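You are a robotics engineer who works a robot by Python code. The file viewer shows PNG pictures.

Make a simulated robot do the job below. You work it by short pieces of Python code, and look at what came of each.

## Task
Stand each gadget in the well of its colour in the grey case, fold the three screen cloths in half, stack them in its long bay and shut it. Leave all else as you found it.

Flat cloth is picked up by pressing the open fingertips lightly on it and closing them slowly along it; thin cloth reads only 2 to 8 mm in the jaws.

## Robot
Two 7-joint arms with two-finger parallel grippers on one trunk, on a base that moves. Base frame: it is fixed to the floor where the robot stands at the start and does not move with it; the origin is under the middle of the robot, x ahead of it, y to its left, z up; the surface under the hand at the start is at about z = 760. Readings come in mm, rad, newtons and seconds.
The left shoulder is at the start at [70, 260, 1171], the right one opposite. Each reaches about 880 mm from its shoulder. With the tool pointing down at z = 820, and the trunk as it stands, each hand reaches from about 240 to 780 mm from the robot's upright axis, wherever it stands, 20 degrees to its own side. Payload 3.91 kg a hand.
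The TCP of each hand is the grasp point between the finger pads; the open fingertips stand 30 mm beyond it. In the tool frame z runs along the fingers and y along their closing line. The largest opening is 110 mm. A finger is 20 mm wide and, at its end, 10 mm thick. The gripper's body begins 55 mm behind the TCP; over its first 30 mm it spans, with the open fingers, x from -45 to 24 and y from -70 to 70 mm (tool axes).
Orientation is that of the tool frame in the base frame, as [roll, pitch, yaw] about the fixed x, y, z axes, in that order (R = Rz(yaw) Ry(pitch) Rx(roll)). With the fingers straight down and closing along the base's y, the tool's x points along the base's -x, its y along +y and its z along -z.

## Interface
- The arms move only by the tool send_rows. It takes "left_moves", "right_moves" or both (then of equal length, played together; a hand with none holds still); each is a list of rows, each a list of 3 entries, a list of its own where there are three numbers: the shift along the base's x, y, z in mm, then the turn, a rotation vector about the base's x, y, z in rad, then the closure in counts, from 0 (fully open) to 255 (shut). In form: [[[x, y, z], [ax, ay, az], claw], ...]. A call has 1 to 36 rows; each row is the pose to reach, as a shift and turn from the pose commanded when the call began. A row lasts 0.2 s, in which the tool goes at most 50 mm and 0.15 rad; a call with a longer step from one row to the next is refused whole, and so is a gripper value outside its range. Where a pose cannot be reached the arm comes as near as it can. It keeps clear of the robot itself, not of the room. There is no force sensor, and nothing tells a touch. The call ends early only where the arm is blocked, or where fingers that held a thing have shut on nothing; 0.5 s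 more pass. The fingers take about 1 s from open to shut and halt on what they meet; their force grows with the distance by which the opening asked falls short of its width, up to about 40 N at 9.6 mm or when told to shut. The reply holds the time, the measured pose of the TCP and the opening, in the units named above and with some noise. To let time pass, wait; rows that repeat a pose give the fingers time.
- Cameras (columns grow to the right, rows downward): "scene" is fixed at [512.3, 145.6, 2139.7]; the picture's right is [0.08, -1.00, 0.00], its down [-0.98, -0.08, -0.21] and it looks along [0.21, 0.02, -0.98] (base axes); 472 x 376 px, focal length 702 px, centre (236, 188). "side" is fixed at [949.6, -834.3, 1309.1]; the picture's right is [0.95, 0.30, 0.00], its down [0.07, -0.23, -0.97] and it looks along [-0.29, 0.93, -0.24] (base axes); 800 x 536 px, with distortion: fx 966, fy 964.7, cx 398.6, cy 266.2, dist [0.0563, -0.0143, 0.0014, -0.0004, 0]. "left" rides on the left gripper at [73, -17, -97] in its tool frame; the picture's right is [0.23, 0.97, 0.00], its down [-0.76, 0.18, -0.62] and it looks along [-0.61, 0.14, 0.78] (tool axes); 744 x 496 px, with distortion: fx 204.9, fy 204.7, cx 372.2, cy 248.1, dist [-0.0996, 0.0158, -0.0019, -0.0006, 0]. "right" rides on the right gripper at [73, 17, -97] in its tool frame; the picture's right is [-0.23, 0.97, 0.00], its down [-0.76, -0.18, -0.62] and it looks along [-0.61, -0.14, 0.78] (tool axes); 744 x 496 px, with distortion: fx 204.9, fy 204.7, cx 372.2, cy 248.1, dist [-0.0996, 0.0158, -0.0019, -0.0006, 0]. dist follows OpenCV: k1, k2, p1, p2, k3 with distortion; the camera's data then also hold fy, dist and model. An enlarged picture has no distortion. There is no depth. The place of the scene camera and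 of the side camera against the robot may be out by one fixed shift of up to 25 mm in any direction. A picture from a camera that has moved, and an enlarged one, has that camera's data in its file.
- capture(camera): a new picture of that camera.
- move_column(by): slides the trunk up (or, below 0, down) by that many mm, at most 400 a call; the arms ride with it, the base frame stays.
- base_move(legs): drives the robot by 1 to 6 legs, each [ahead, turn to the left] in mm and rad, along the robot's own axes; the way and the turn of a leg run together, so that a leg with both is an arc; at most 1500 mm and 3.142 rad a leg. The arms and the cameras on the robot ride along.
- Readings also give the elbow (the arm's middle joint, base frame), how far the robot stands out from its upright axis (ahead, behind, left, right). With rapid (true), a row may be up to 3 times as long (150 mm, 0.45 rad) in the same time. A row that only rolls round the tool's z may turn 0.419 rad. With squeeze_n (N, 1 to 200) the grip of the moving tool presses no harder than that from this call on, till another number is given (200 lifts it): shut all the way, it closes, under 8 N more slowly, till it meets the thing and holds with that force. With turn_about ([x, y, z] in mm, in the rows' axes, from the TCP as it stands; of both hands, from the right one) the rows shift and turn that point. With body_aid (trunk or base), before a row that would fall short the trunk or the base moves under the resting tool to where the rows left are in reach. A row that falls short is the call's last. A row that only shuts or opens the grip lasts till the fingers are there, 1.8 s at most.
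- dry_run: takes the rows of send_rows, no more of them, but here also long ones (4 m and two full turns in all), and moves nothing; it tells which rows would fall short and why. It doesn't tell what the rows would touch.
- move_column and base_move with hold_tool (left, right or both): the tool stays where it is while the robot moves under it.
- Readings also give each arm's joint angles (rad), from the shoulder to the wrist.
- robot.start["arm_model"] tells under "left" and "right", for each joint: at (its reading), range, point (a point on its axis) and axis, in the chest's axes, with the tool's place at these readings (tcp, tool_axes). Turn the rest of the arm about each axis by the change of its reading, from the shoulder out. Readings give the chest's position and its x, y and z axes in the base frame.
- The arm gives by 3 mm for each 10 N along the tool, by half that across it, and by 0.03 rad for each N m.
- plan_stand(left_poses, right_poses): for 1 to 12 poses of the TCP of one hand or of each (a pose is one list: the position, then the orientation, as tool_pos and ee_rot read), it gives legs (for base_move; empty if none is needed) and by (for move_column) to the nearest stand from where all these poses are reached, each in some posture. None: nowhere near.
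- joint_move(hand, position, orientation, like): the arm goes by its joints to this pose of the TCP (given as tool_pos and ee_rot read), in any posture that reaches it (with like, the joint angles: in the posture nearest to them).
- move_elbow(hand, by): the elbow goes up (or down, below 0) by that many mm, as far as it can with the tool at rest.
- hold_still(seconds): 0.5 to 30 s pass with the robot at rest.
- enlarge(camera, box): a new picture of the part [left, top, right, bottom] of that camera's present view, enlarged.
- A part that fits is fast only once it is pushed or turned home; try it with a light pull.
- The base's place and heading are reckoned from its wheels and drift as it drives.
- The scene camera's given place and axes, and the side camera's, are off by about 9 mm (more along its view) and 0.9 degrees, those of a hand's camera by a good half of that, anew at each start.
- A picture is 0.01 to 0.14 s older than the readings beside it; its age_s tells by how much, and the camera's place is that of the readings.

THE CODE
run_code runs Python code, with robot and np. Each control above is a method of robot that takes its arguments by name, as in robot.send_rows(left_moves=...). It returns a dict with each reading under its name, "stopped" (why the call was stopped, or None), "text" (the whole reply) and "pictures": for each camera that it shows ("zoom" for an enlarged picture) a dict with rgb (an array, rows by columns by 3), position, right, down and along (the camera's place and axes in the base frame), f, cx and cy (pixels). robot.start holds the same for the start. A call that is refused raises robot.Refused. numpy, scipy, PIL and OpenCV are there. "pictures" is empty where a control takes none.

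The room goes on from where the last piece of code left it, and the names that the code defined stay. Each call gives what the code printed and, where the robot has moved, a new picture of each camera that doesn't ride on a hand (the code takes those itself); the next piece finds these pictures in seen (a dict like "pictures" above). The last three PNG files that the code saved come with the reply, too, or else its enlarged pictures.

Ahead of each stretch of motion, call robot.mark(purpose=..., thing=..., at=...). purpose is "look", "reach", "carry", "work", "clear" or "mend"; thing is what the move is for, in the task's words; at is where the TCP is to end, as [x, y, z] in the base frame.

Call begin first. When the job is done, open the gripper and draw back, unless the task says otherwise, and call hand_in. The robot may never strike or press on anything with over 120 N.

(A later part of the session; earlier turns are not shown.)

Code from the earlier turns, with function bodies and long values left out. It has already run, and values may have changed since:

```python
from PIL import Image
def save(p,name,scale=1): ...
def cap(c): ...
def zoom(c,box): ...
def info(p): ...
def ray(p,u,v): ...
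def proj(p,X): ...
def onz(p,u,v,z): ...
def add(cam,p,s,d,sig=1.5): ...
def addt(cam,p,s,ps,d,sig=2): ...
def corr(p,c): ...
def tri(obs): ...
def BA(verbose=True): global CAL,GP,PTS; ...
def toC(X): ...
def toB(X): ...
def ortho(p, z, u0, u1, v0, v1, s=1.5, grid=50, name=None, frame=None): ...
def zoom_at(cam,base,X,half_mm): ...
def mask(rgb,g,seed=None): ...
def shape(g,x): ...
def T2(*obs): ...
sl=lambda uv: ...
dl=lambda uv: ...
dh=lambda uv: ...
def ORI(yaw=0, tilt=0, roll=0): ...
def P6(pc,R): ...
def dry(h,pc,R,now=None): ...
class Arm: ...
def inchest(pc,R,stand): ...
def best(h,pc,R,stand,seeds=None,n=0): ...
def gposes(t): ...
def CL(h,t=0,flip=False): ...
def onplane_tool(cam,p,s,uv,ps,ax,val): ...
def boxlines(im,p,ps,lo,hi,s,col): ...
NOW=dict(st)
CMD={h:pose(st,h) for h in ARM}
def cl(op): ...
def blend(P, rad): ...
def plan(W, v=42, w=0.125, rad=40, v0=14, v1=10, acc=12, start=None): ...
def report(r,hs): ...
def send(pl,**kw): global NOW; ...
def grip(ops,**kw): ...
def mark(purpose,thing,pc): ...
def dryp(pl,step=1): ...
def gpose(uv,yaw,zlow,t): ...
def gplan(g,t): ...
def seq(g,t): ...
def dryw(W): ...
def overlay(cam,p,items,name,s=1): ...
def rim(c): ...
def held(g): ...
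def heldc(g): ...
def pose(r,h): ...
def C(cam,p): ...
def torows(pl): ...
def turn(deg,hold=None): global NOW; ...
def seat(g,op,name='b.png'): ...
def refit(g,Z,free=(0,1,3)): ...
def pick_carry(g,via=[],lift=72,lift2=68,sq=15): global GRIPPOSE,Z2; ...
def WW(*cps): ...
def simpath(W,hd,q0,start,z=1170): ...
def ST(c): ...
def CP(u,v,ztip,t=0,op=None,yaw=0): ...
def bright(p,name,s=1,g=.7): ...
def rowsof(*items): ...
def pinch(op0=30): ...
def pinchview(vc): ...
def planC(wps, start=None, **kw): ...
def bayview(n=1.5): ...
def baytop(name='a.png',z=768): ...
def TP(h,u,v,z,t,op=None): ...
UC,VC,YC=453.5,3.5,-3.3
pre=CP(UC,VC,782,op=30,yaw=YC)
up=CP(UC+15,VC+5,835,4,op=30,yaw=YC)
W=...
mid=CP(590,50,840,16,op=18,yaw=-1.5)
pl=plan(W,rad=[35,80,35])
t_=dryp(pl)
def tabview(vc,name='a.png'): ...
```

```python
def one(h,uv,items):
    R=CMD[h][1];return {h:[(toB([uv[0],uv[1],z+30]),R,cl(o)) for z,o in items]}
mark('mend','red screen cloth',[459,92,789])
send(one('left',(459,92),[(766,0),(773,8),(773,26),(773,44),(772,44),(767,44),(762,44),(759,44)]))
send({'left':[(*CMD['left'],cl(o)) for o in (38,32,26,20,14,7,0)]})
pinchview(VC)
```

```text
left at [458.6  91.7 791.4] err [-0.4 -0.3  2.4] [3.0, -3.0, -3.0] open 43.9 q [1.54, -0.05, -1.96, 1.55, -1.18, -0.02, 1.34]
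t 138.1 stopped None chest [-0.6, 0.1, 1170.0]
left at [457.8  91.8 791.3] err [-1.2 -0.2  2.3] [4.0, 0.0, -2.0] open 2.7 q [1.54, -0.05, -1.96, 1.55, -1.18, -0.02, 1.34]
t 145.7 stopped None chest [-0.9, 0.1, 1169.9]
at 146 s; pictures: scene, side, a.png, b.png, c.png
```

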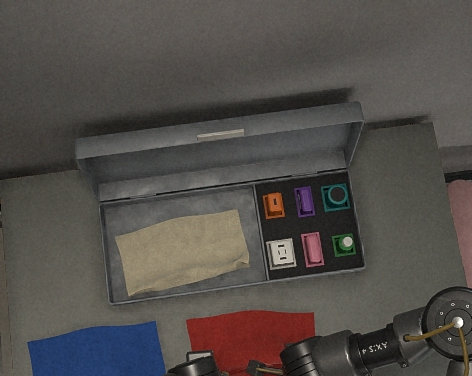

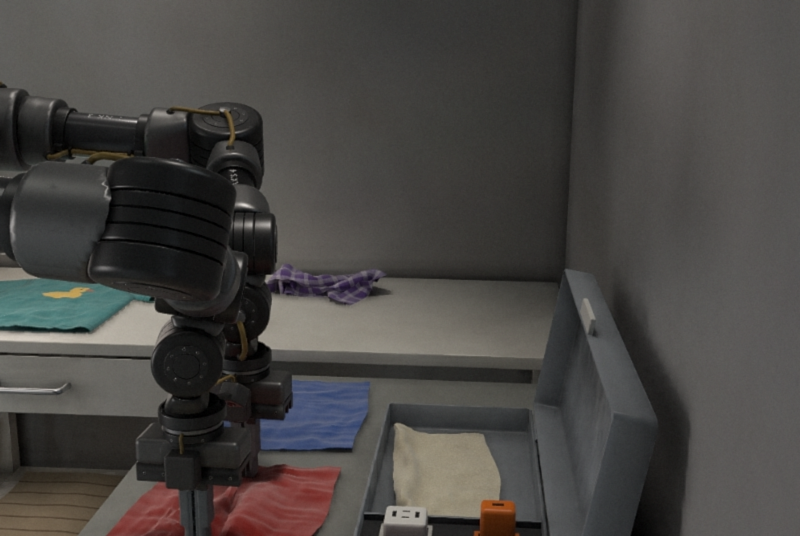

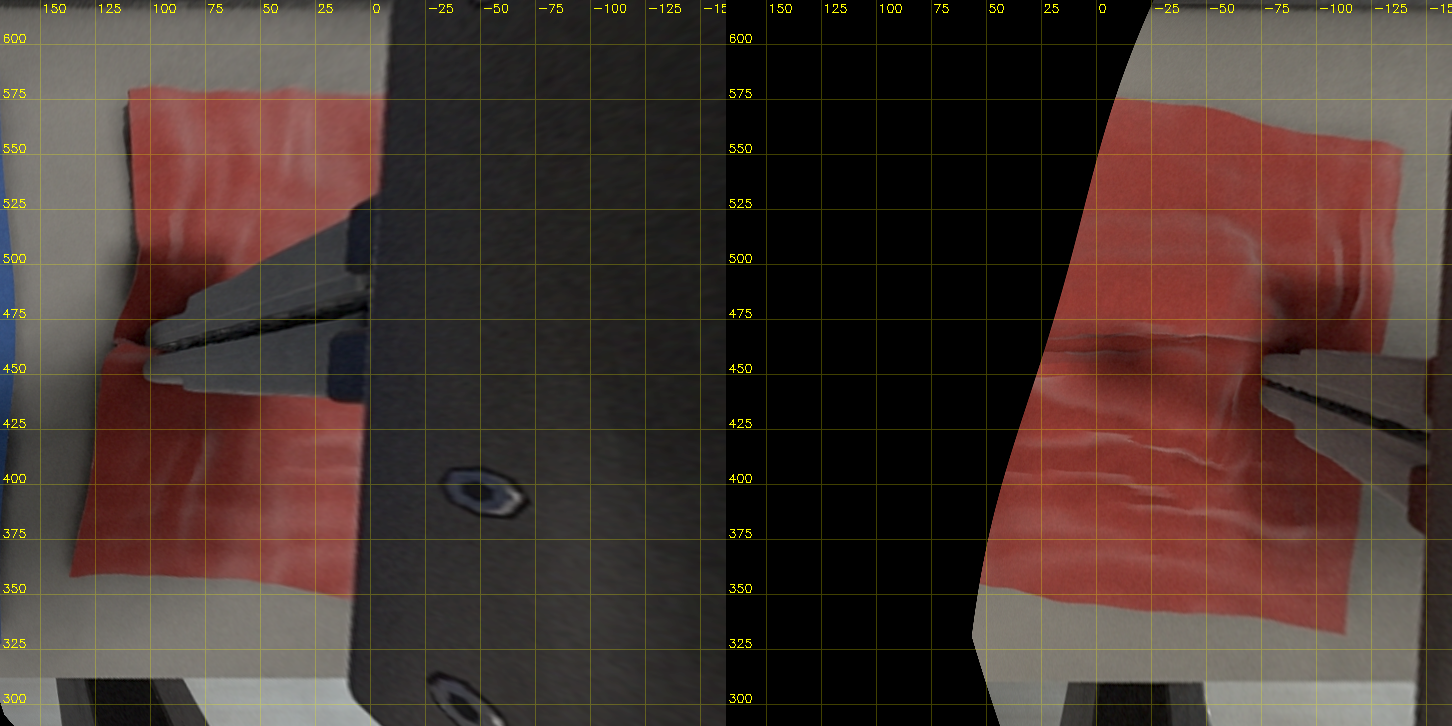

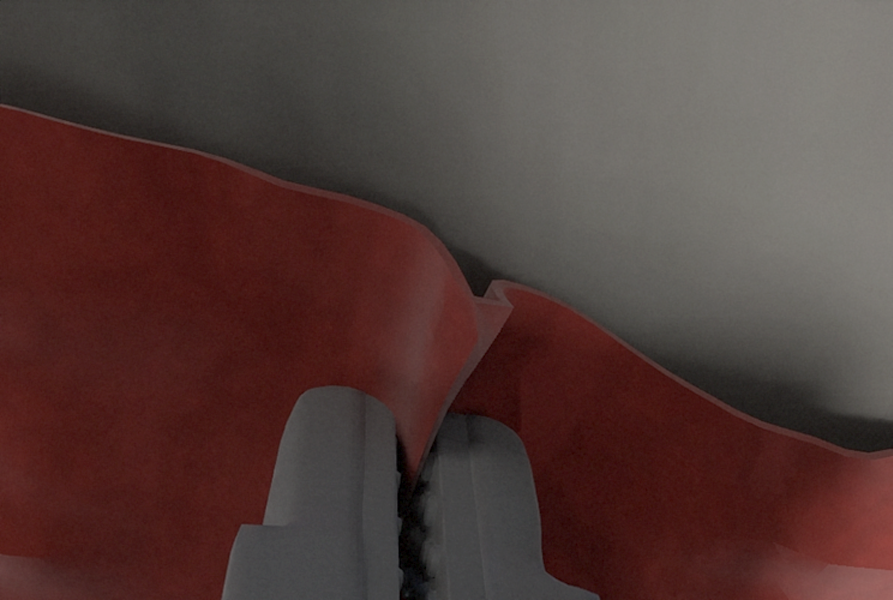

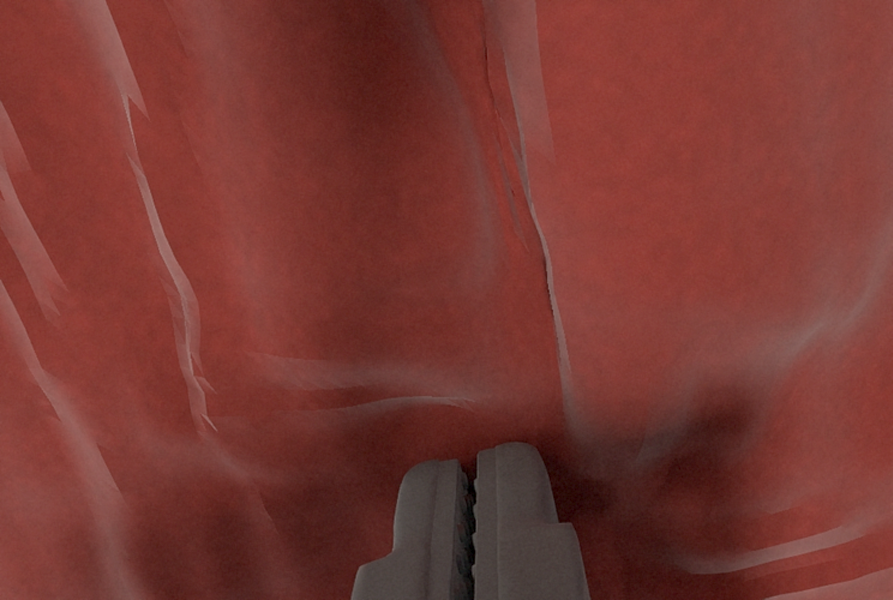

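```python
mark('work','fold red screen cloth',CP(470,15,925,yaw=-2)['left'][0])
send(planC([(453,4,860,0,-3.5,None),(480,15,930,0,-2,None)],rad=[40],v=22,v0=7,v1=10,acc=6))
bright(cap('left'),'a.png',1.3);bright(cap('right'),'b.png',1.3);bright(zoom('side',[120,330,340,536]),'c.png',1.5)
```

```text
left at [483.5 102.2 960.5] err [ 0.4 -0.7  0.5] [-0.0, 0.0, -3.0] open 2.5 q [1.92, -0.01, -1.89, 1.63, -1.23, 0.33, 1.4]
right at [476.9 -73.3 959.9] err [ 0.  -0.4 -0.1] [-5.0, -1.0, 4.0] open 1.8 q [1.97, 0.42, -1.94, 2.09, -1.22, 0.22, -1.26]
t 148.4 stopped None chest [0.3, 0.1, 1169.3]
at 149 s; pictures: scene, side, a.png, b.png, c.png
```

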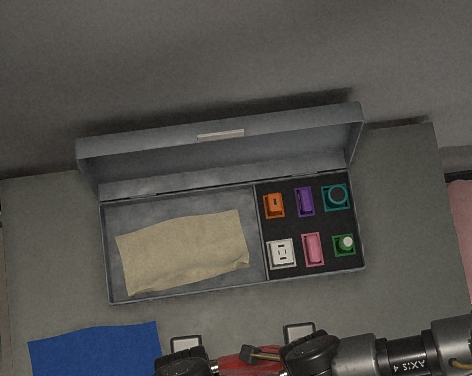

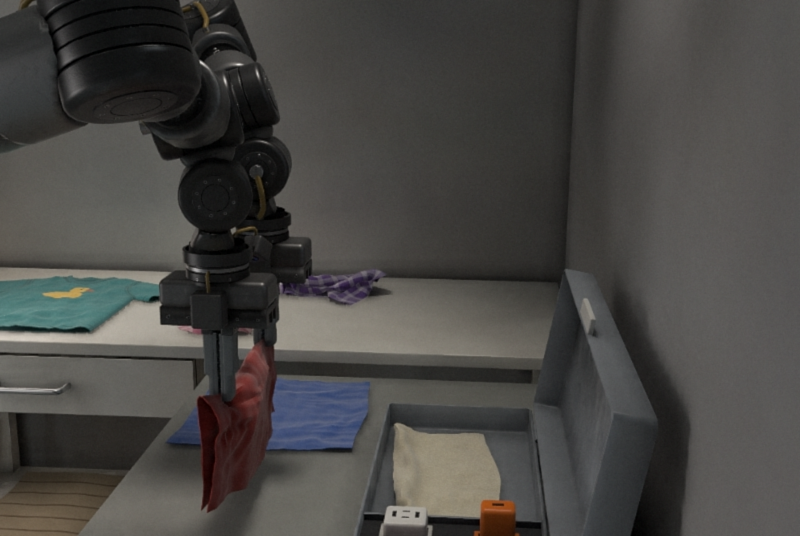

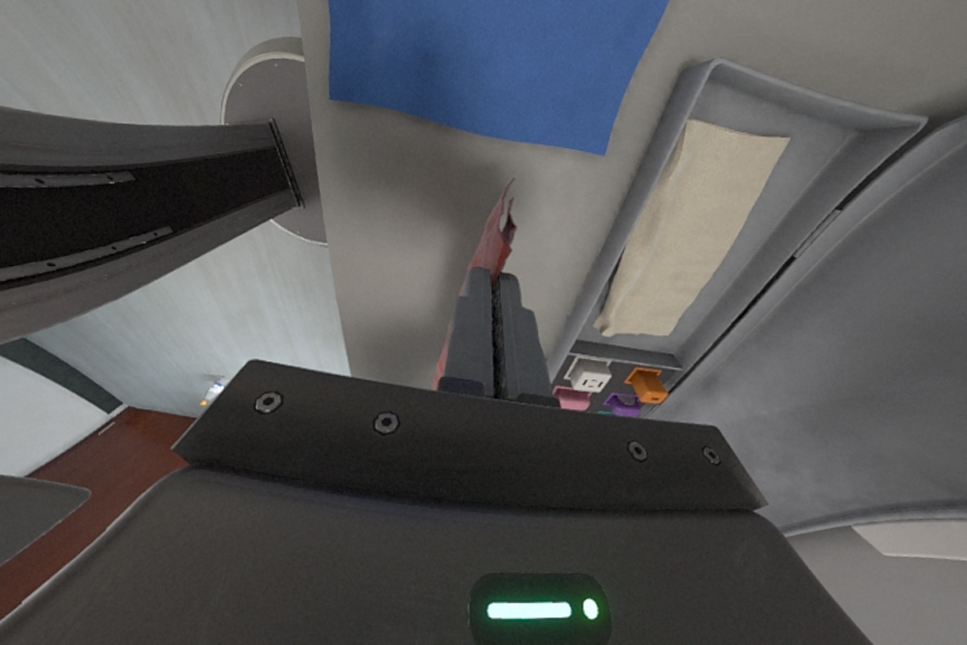

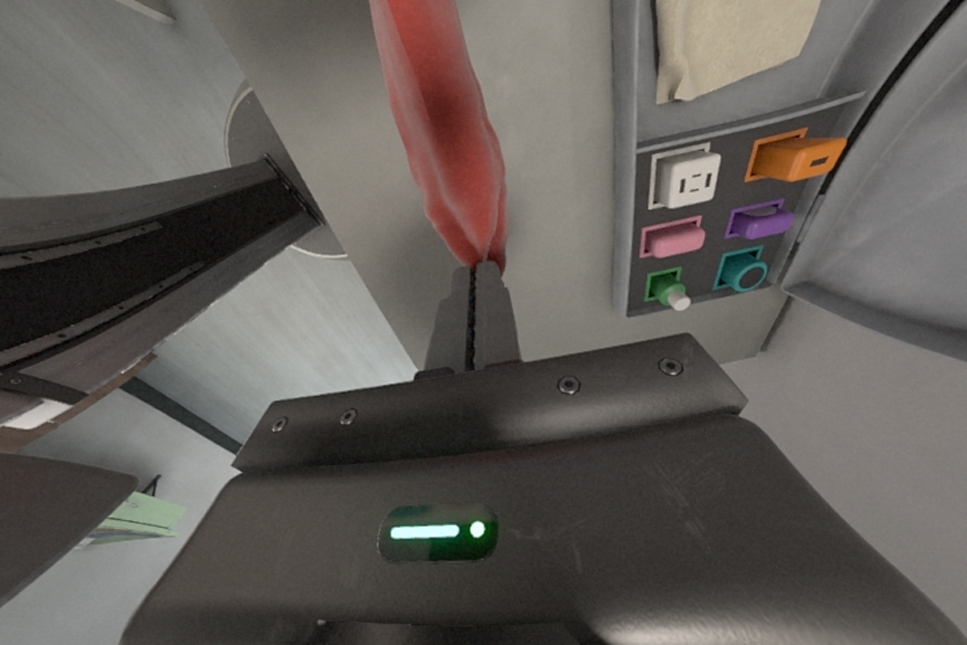

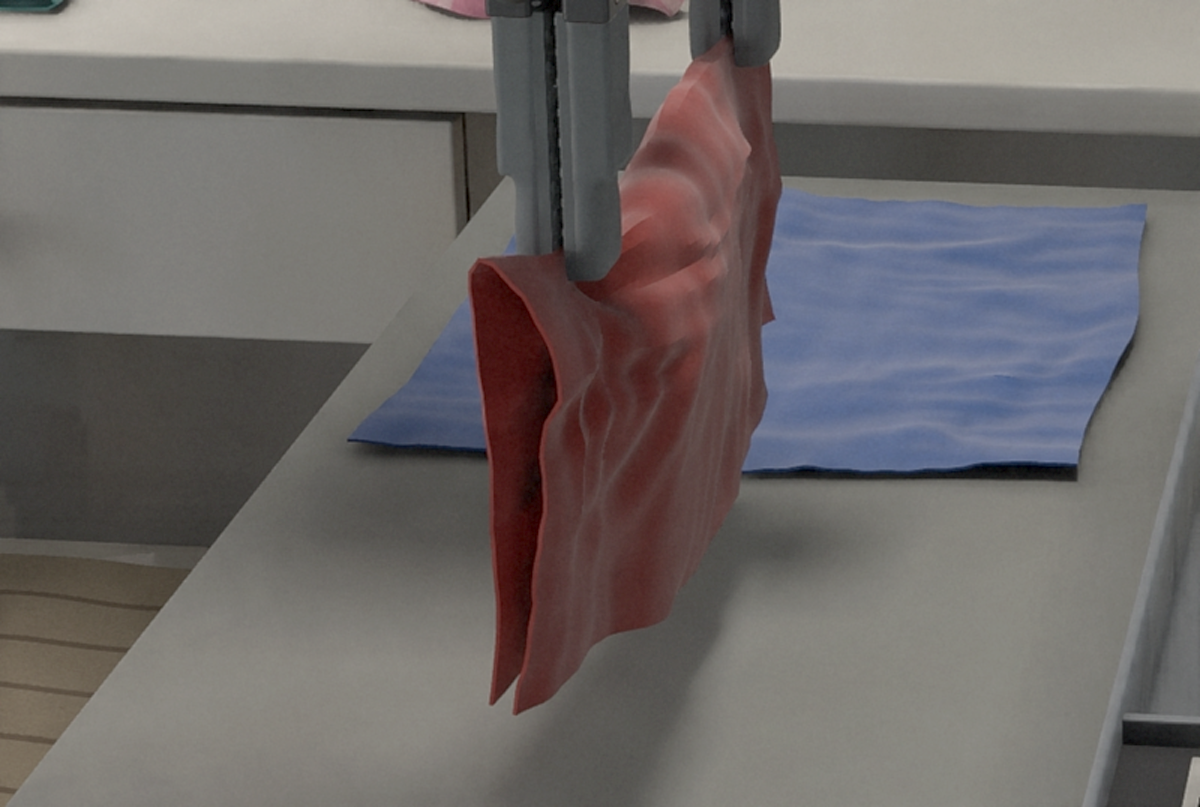

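```python
VB=100
pl=planC([(680,VB-2,935,18,1,None),(780,VB,893,38,1,None)],rad=[50],v=32,v1=6);t_=dryp(pl);print(t_);assert 'short' not in t_
mark('carry','red screen cloth',CP(662,VB,786,20,yaw=2)['left'][0])
send(pl)
bright(zoom('side',[340,330,600,536]),'c.png',1.2)
send(planC([(756,VB,875,35,1.5,None),(718,VB,838,30,2,None)],rad=[20],v=16,v0=10,v1=10))
bayview(1.3)
```

```text
every row is in reach
left at [760.6 186.9 916.3] err [ 0.6 -0.8 -0.3] [5.0, -0.0, -2.0] open 2.5 q [1.68, -0.09, -2.17, 0.82, -0.73, -0.02, 0.9]
right at [763.   11.7 916.6] err [-0.1  0.  -0. ] [2.0, 0.0, 1.0] open 1.8 q [1.75, 0.1, -2.15, 1.16, -0.92, -0.25, -1.86]
t 153.6 stopped None chest [0.3, 0.2, 1169.2]
left at [700.  186.9 863.8] err [ 0.  -0.5 -0.2] [-0.0, 0.0, -2.0] open 2.5 q [1.65, -0.02, -2.12, 1.04, -0.82, -0.09, 0.98]
right at [706.3  10.7 863.7] err [ 0.2 -0.9 -0.3] [3.0, -2.0, 3.0] open 1.8 q [1.7, 0.13, -2.13, 1.3, -0.96, -0.25, -1.78]
t 155.8 stopped None chest [0.4, 0.1, 1169.2]
at 156 s; pictures: scene, side, c.png, a.png, b.png
```

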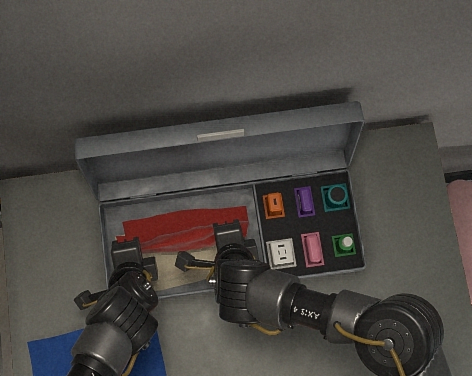

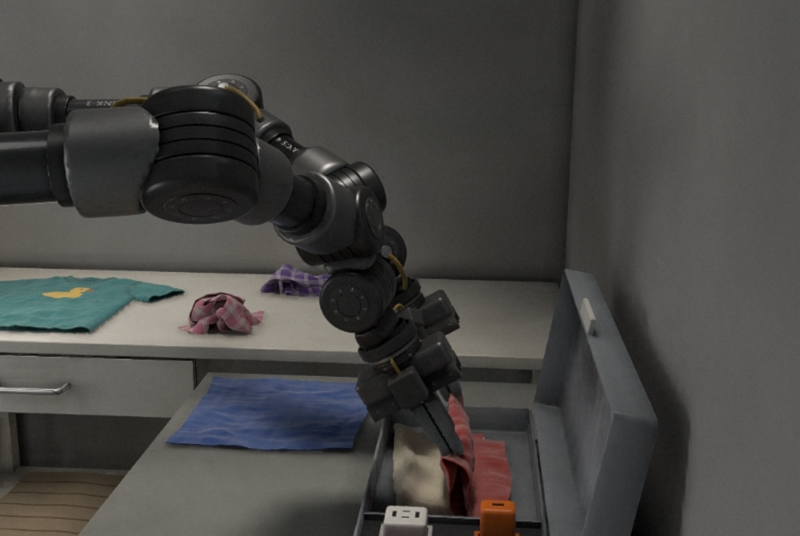

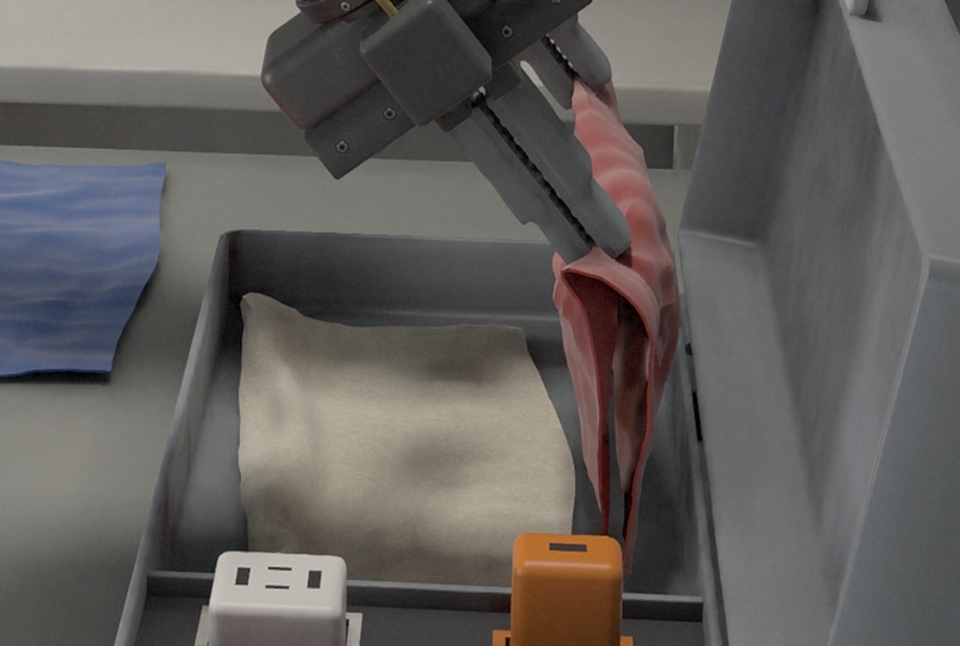

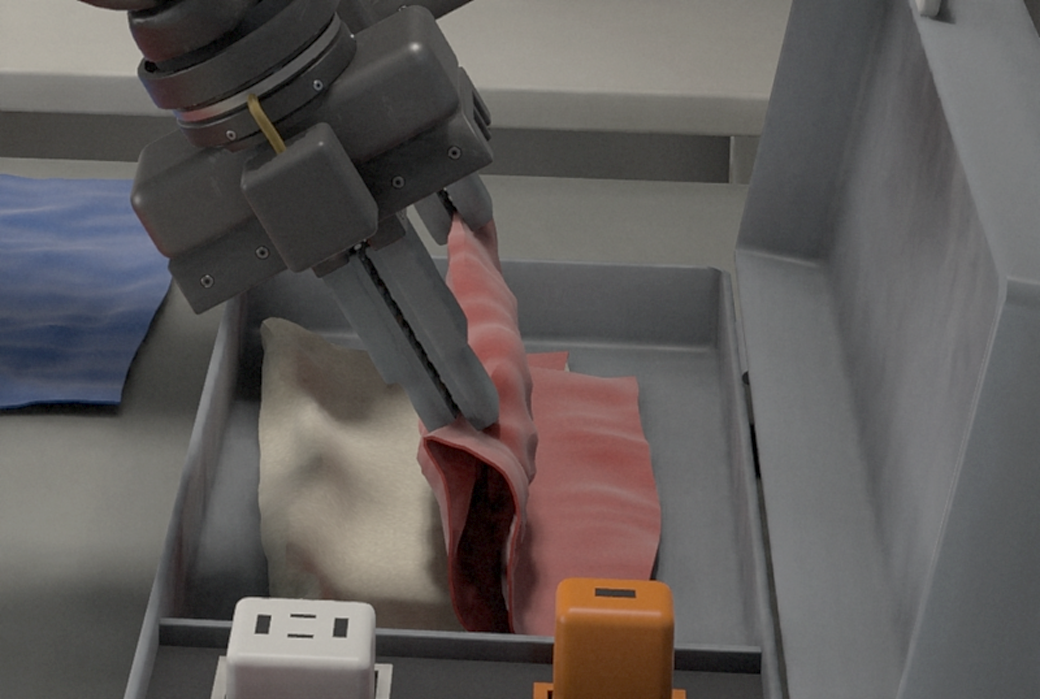

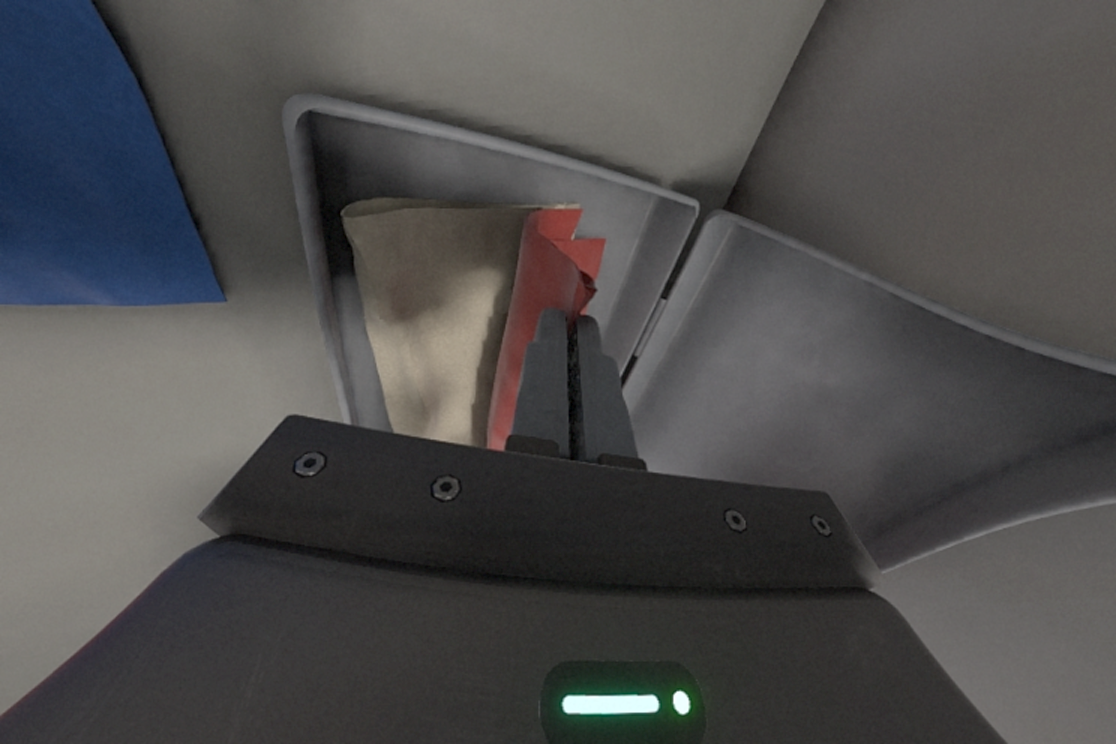

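```python
send(planC([(680,VB,797,23,2,None),(659,VB,785,18,2,None)],rad=[14],v=15,v0=10,v1=6))
baytop('c.png',771);bayview(1.3)
```

```text
left at [646.7 186.8 813.1] err [-0.  -0.8 -0.4] [-2.0, -1.0, -4.0] open 2.5 q [1.6, -0.02, -2.13, 1.07, -0.9, 0.02, 1.0]
right at [652.8  11.1 813.7] err [ 0.  -0.7  0.2] [1.0, -3.0, -4.0] open 1.8 q [1.62, 0.13, -2.1, 1.31, -1.01, -0.13, -1.76]
t 157.4 stopped None chest [0.3, -0.0, 1170.2]
at 157 s; pictures: scene, side, c.png, a.png, b.png
```

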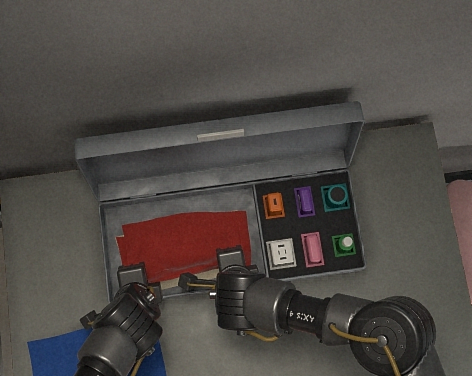

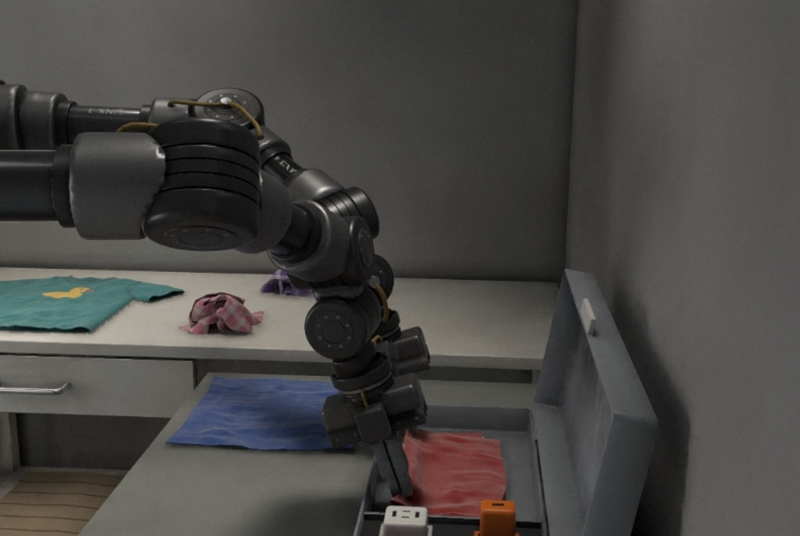

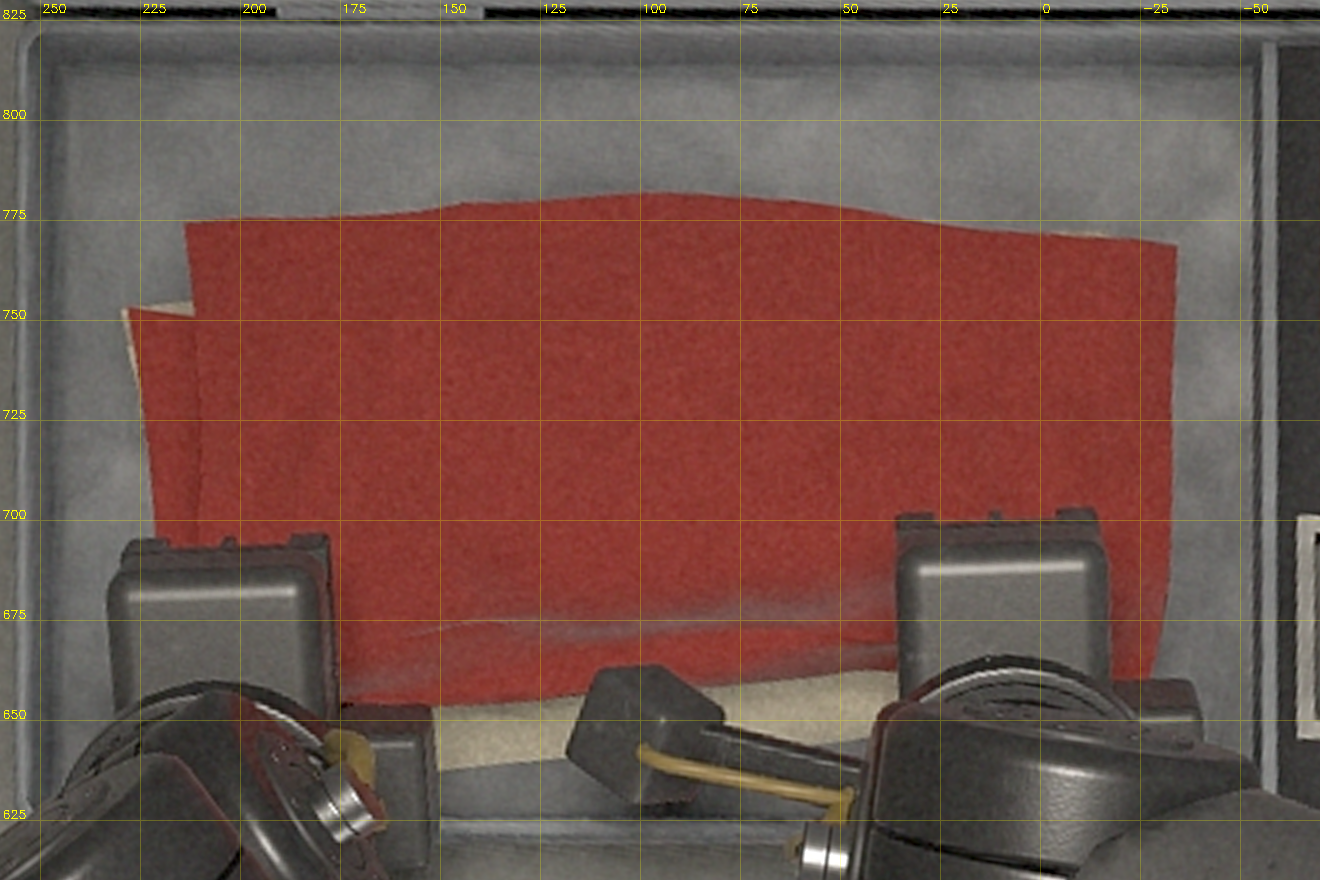

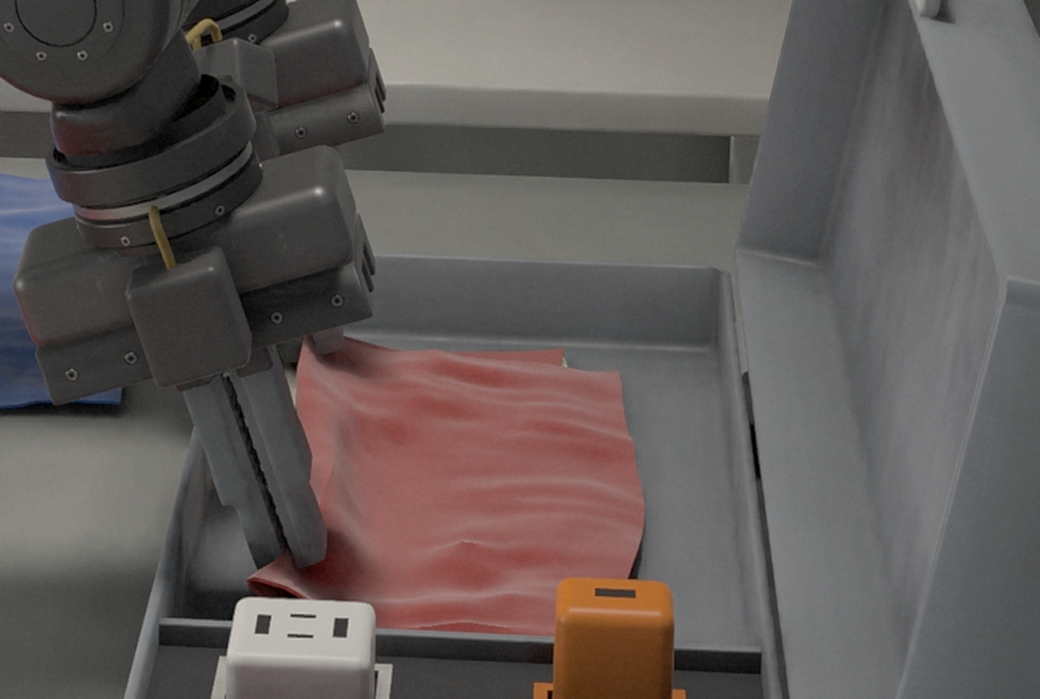

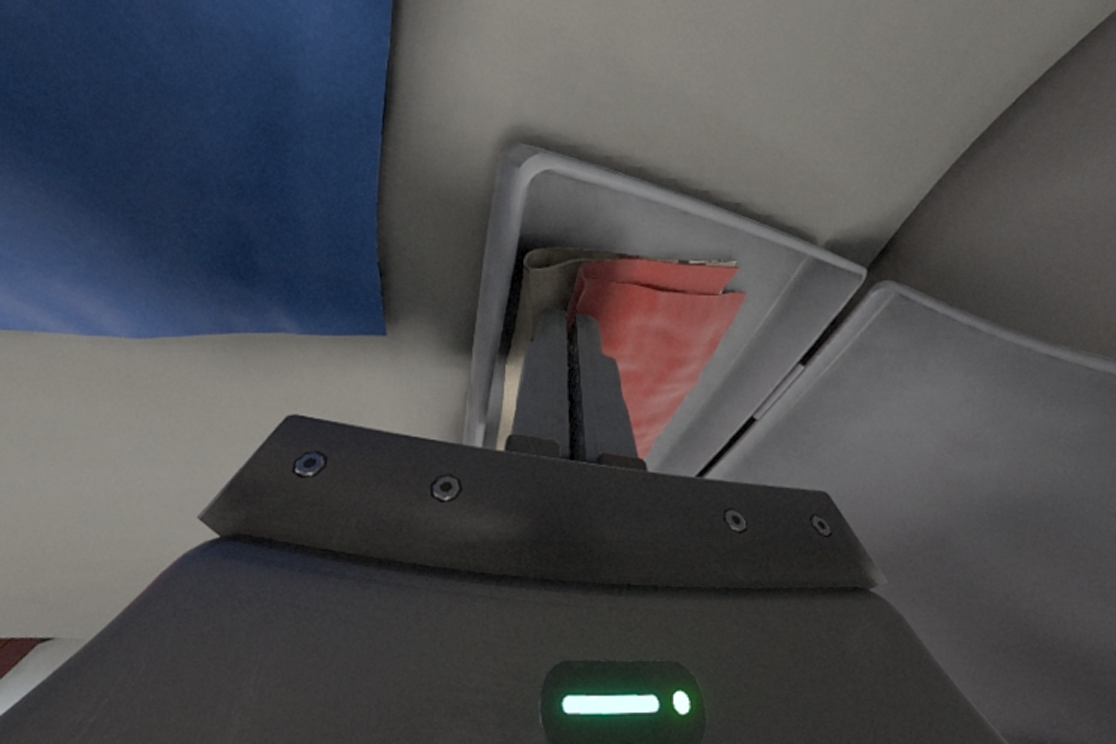

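```python
W={'left':[TP('left',657,188,822,18,None),TP('left',750,198,822,33,0),TP('left',777.5,201,790,38,0),TP('left',778,201,769,38,0)]}
t_=dryw({'left':W['left']+[TP('left',765,214,769,38)]});print(t_);assert 'short' not in t_
mark('mend','red screen cloth',TP('left',765,214,769,38)[0])
grip({'left':16})
send(plan(W,rad=[20,25,10],v=30,v1=3,acc=9))
assert pose(NOW,'left')[0][2]-CMD['left'][0][2]>0.8
send(plan({'left':[TP('left',765,214,769.3,38)]},v=3.5,v0=3,v1=3))
baytop('a.png',771);bright(cap('left'),'b.png',1.3)
```

```text
every row is in reach
left at [646.6 187.2 813.4] err [-0.  -0.4 -0.1] [-2.0, -1.0, -4.0] open 15.7 q [1.6, -0.01, -2.13, 1.07, -0.9, 0.02, 1.0]
t 158.0 stopped None chest [0.3, 0.1, 1170.2]
left at [759.8 200.4 794.7] err [ 0.3 -0.6  2.1] [3.0, -3.0, -0.0] open 0.0 q [1.39, -0.13, -2.09, 0.53, -0.6, -0.07, 0.65]
t 160.3 stopped None chest [-0.3, -0.2, 1169.7]
left at [747.7 211.7 794.6] err [ 1.1 -2.3  1.7] [-0.0, -9.0, -0.0] open 0.0 q [1.42, -0.04, -2.07, 0.71, -0.59, -0.16, 0.67]
t 161.9 stopped None chest [0.0, -0.4, 1169.7]
at 162 s; pictures: scene, side, a.png, b.png
```

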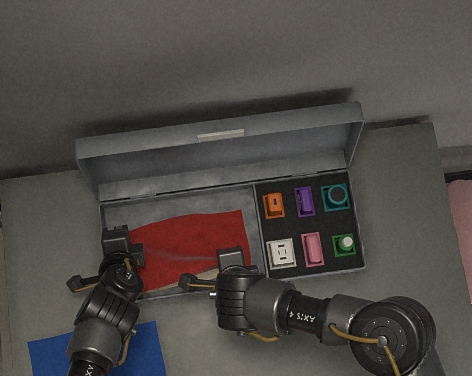

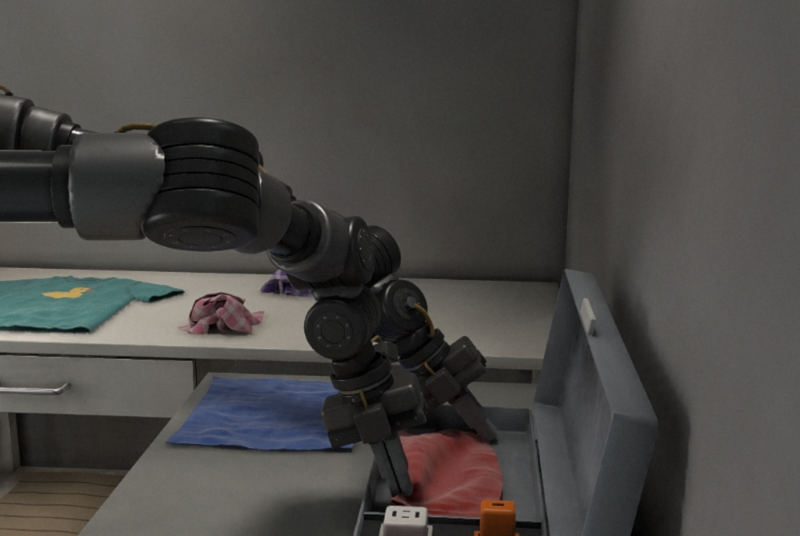

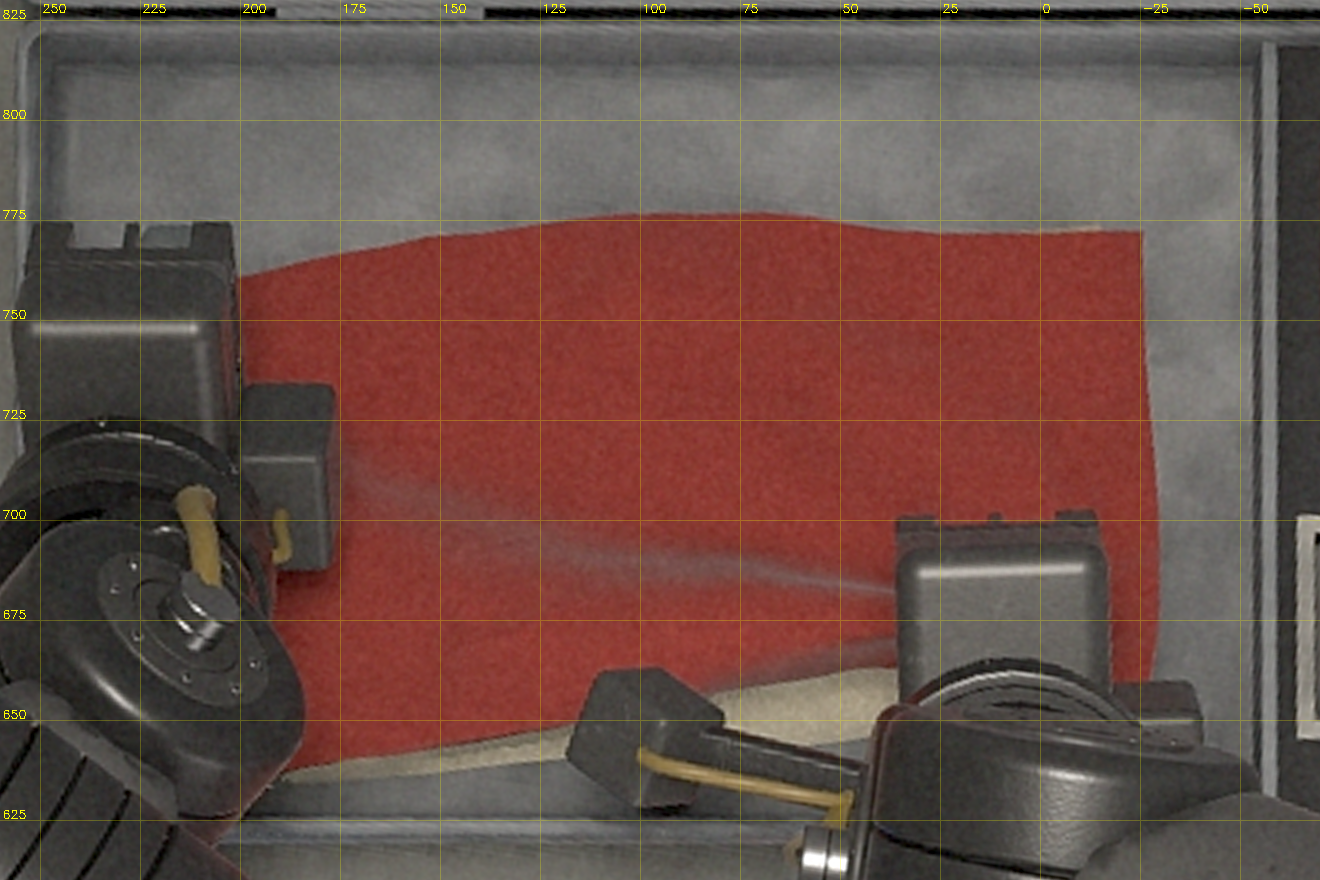

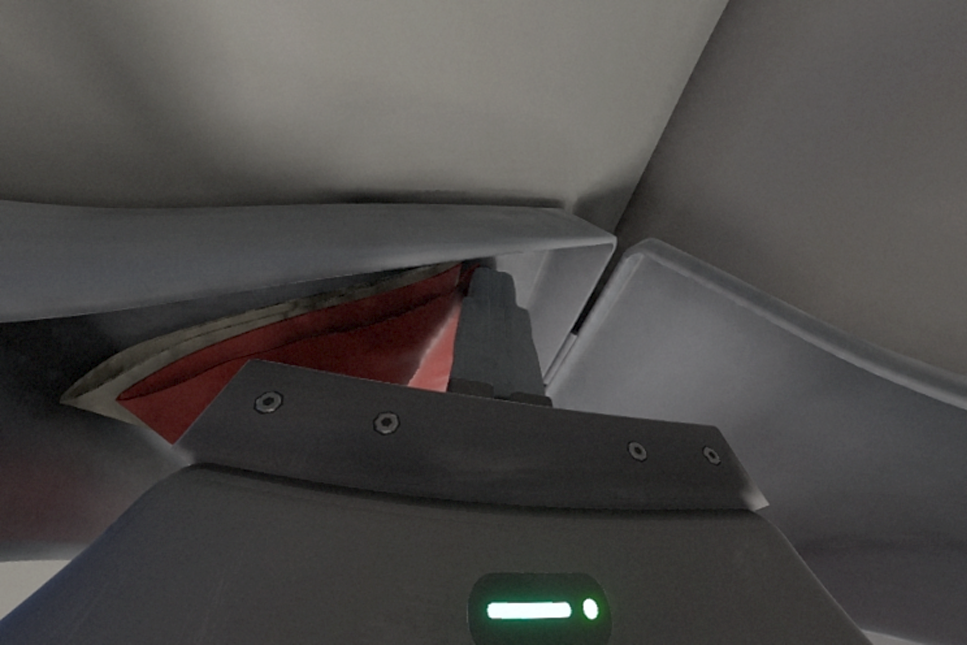

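```python
UC,VC,YC=452.5,294.5,1.2
pre=CP(UC,VC,782,op=40,yaw=YC);up=CP(UC+12,VC-12,835,3,op=40,yaw=YC);mid=CP(580,175,848,14,op=30,yaw=1.5)
W={'left':[TP('left',752,212,832,34,0),mid['left'],up['left'],pre['left']],'right':[TP('right',656,12,830,17,None),mid['right'],up['right'],pre['right']]}
t_=dryw({h:W[h]+[CP(UC,VC,759,yaw=YC)[h],CP(UC,VC,860,yaw=YC)[h],CP(490,270,930)[h],CP(680,105,938,18)[h],CP(780,100,897,38)[h]] for h in W});print(t_)
pl=plan(W,rad=[28,80,35]);t2=dryp(pl);print(t2)
```

```text
every row is in reach
every row is in reach
at 162 s; pictures: scene, side
```

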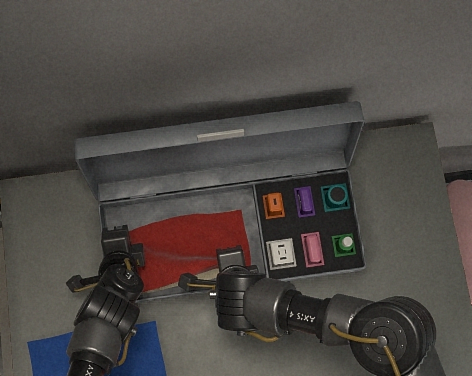

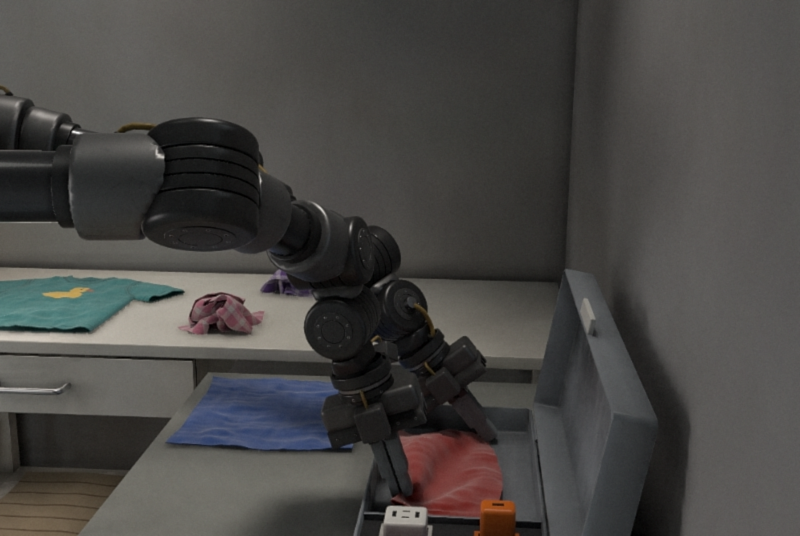

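```python
mark('clear','red screen cloth',W['right'][0][0])
grip({'right':17})
mark('reach','blue screen cloth',CP(UC,VC,759,yaw=YC)['left'][0])
send(plan(W,rad=[28,80,35]))
baytop('b.png',771);bright(zoom('side',[370,400,540,536]),'c.png',1.3);tabview(VC)
```

```text
right at [652.8  10.6 813.7] err [ 0.  -1.2  0.2] [1.0, 4.0, -4.0] open 16.7 q [1.62, 0.13, -2.1, 1.3, -1.01, -0.12, -1.76]
t 162.8 stopped None chest [0.1, -0.4, 1169.7]
left at [450.4 381.7 812. ] err [-0.2 -0.7  0. ] [2.0, 4.0, 2.0] open 40.1 q [1.62, 0.62, -2.01, 1.72, -1.17, -0.02, 0.91]
right at [454.1 206.3 812. ] err [-0.2 -0.2  0. ] [3.0, -3.0, 2.0] open 40.9 q [1.56, -0.35, -1.96, 1.12, -1.22, 0.15, -1.46]
t 165.9 stopped None chest [0.1, 0.3, 1168.1]
at 166 s; pictures: scene, side, b.png, c.png, a.png
```

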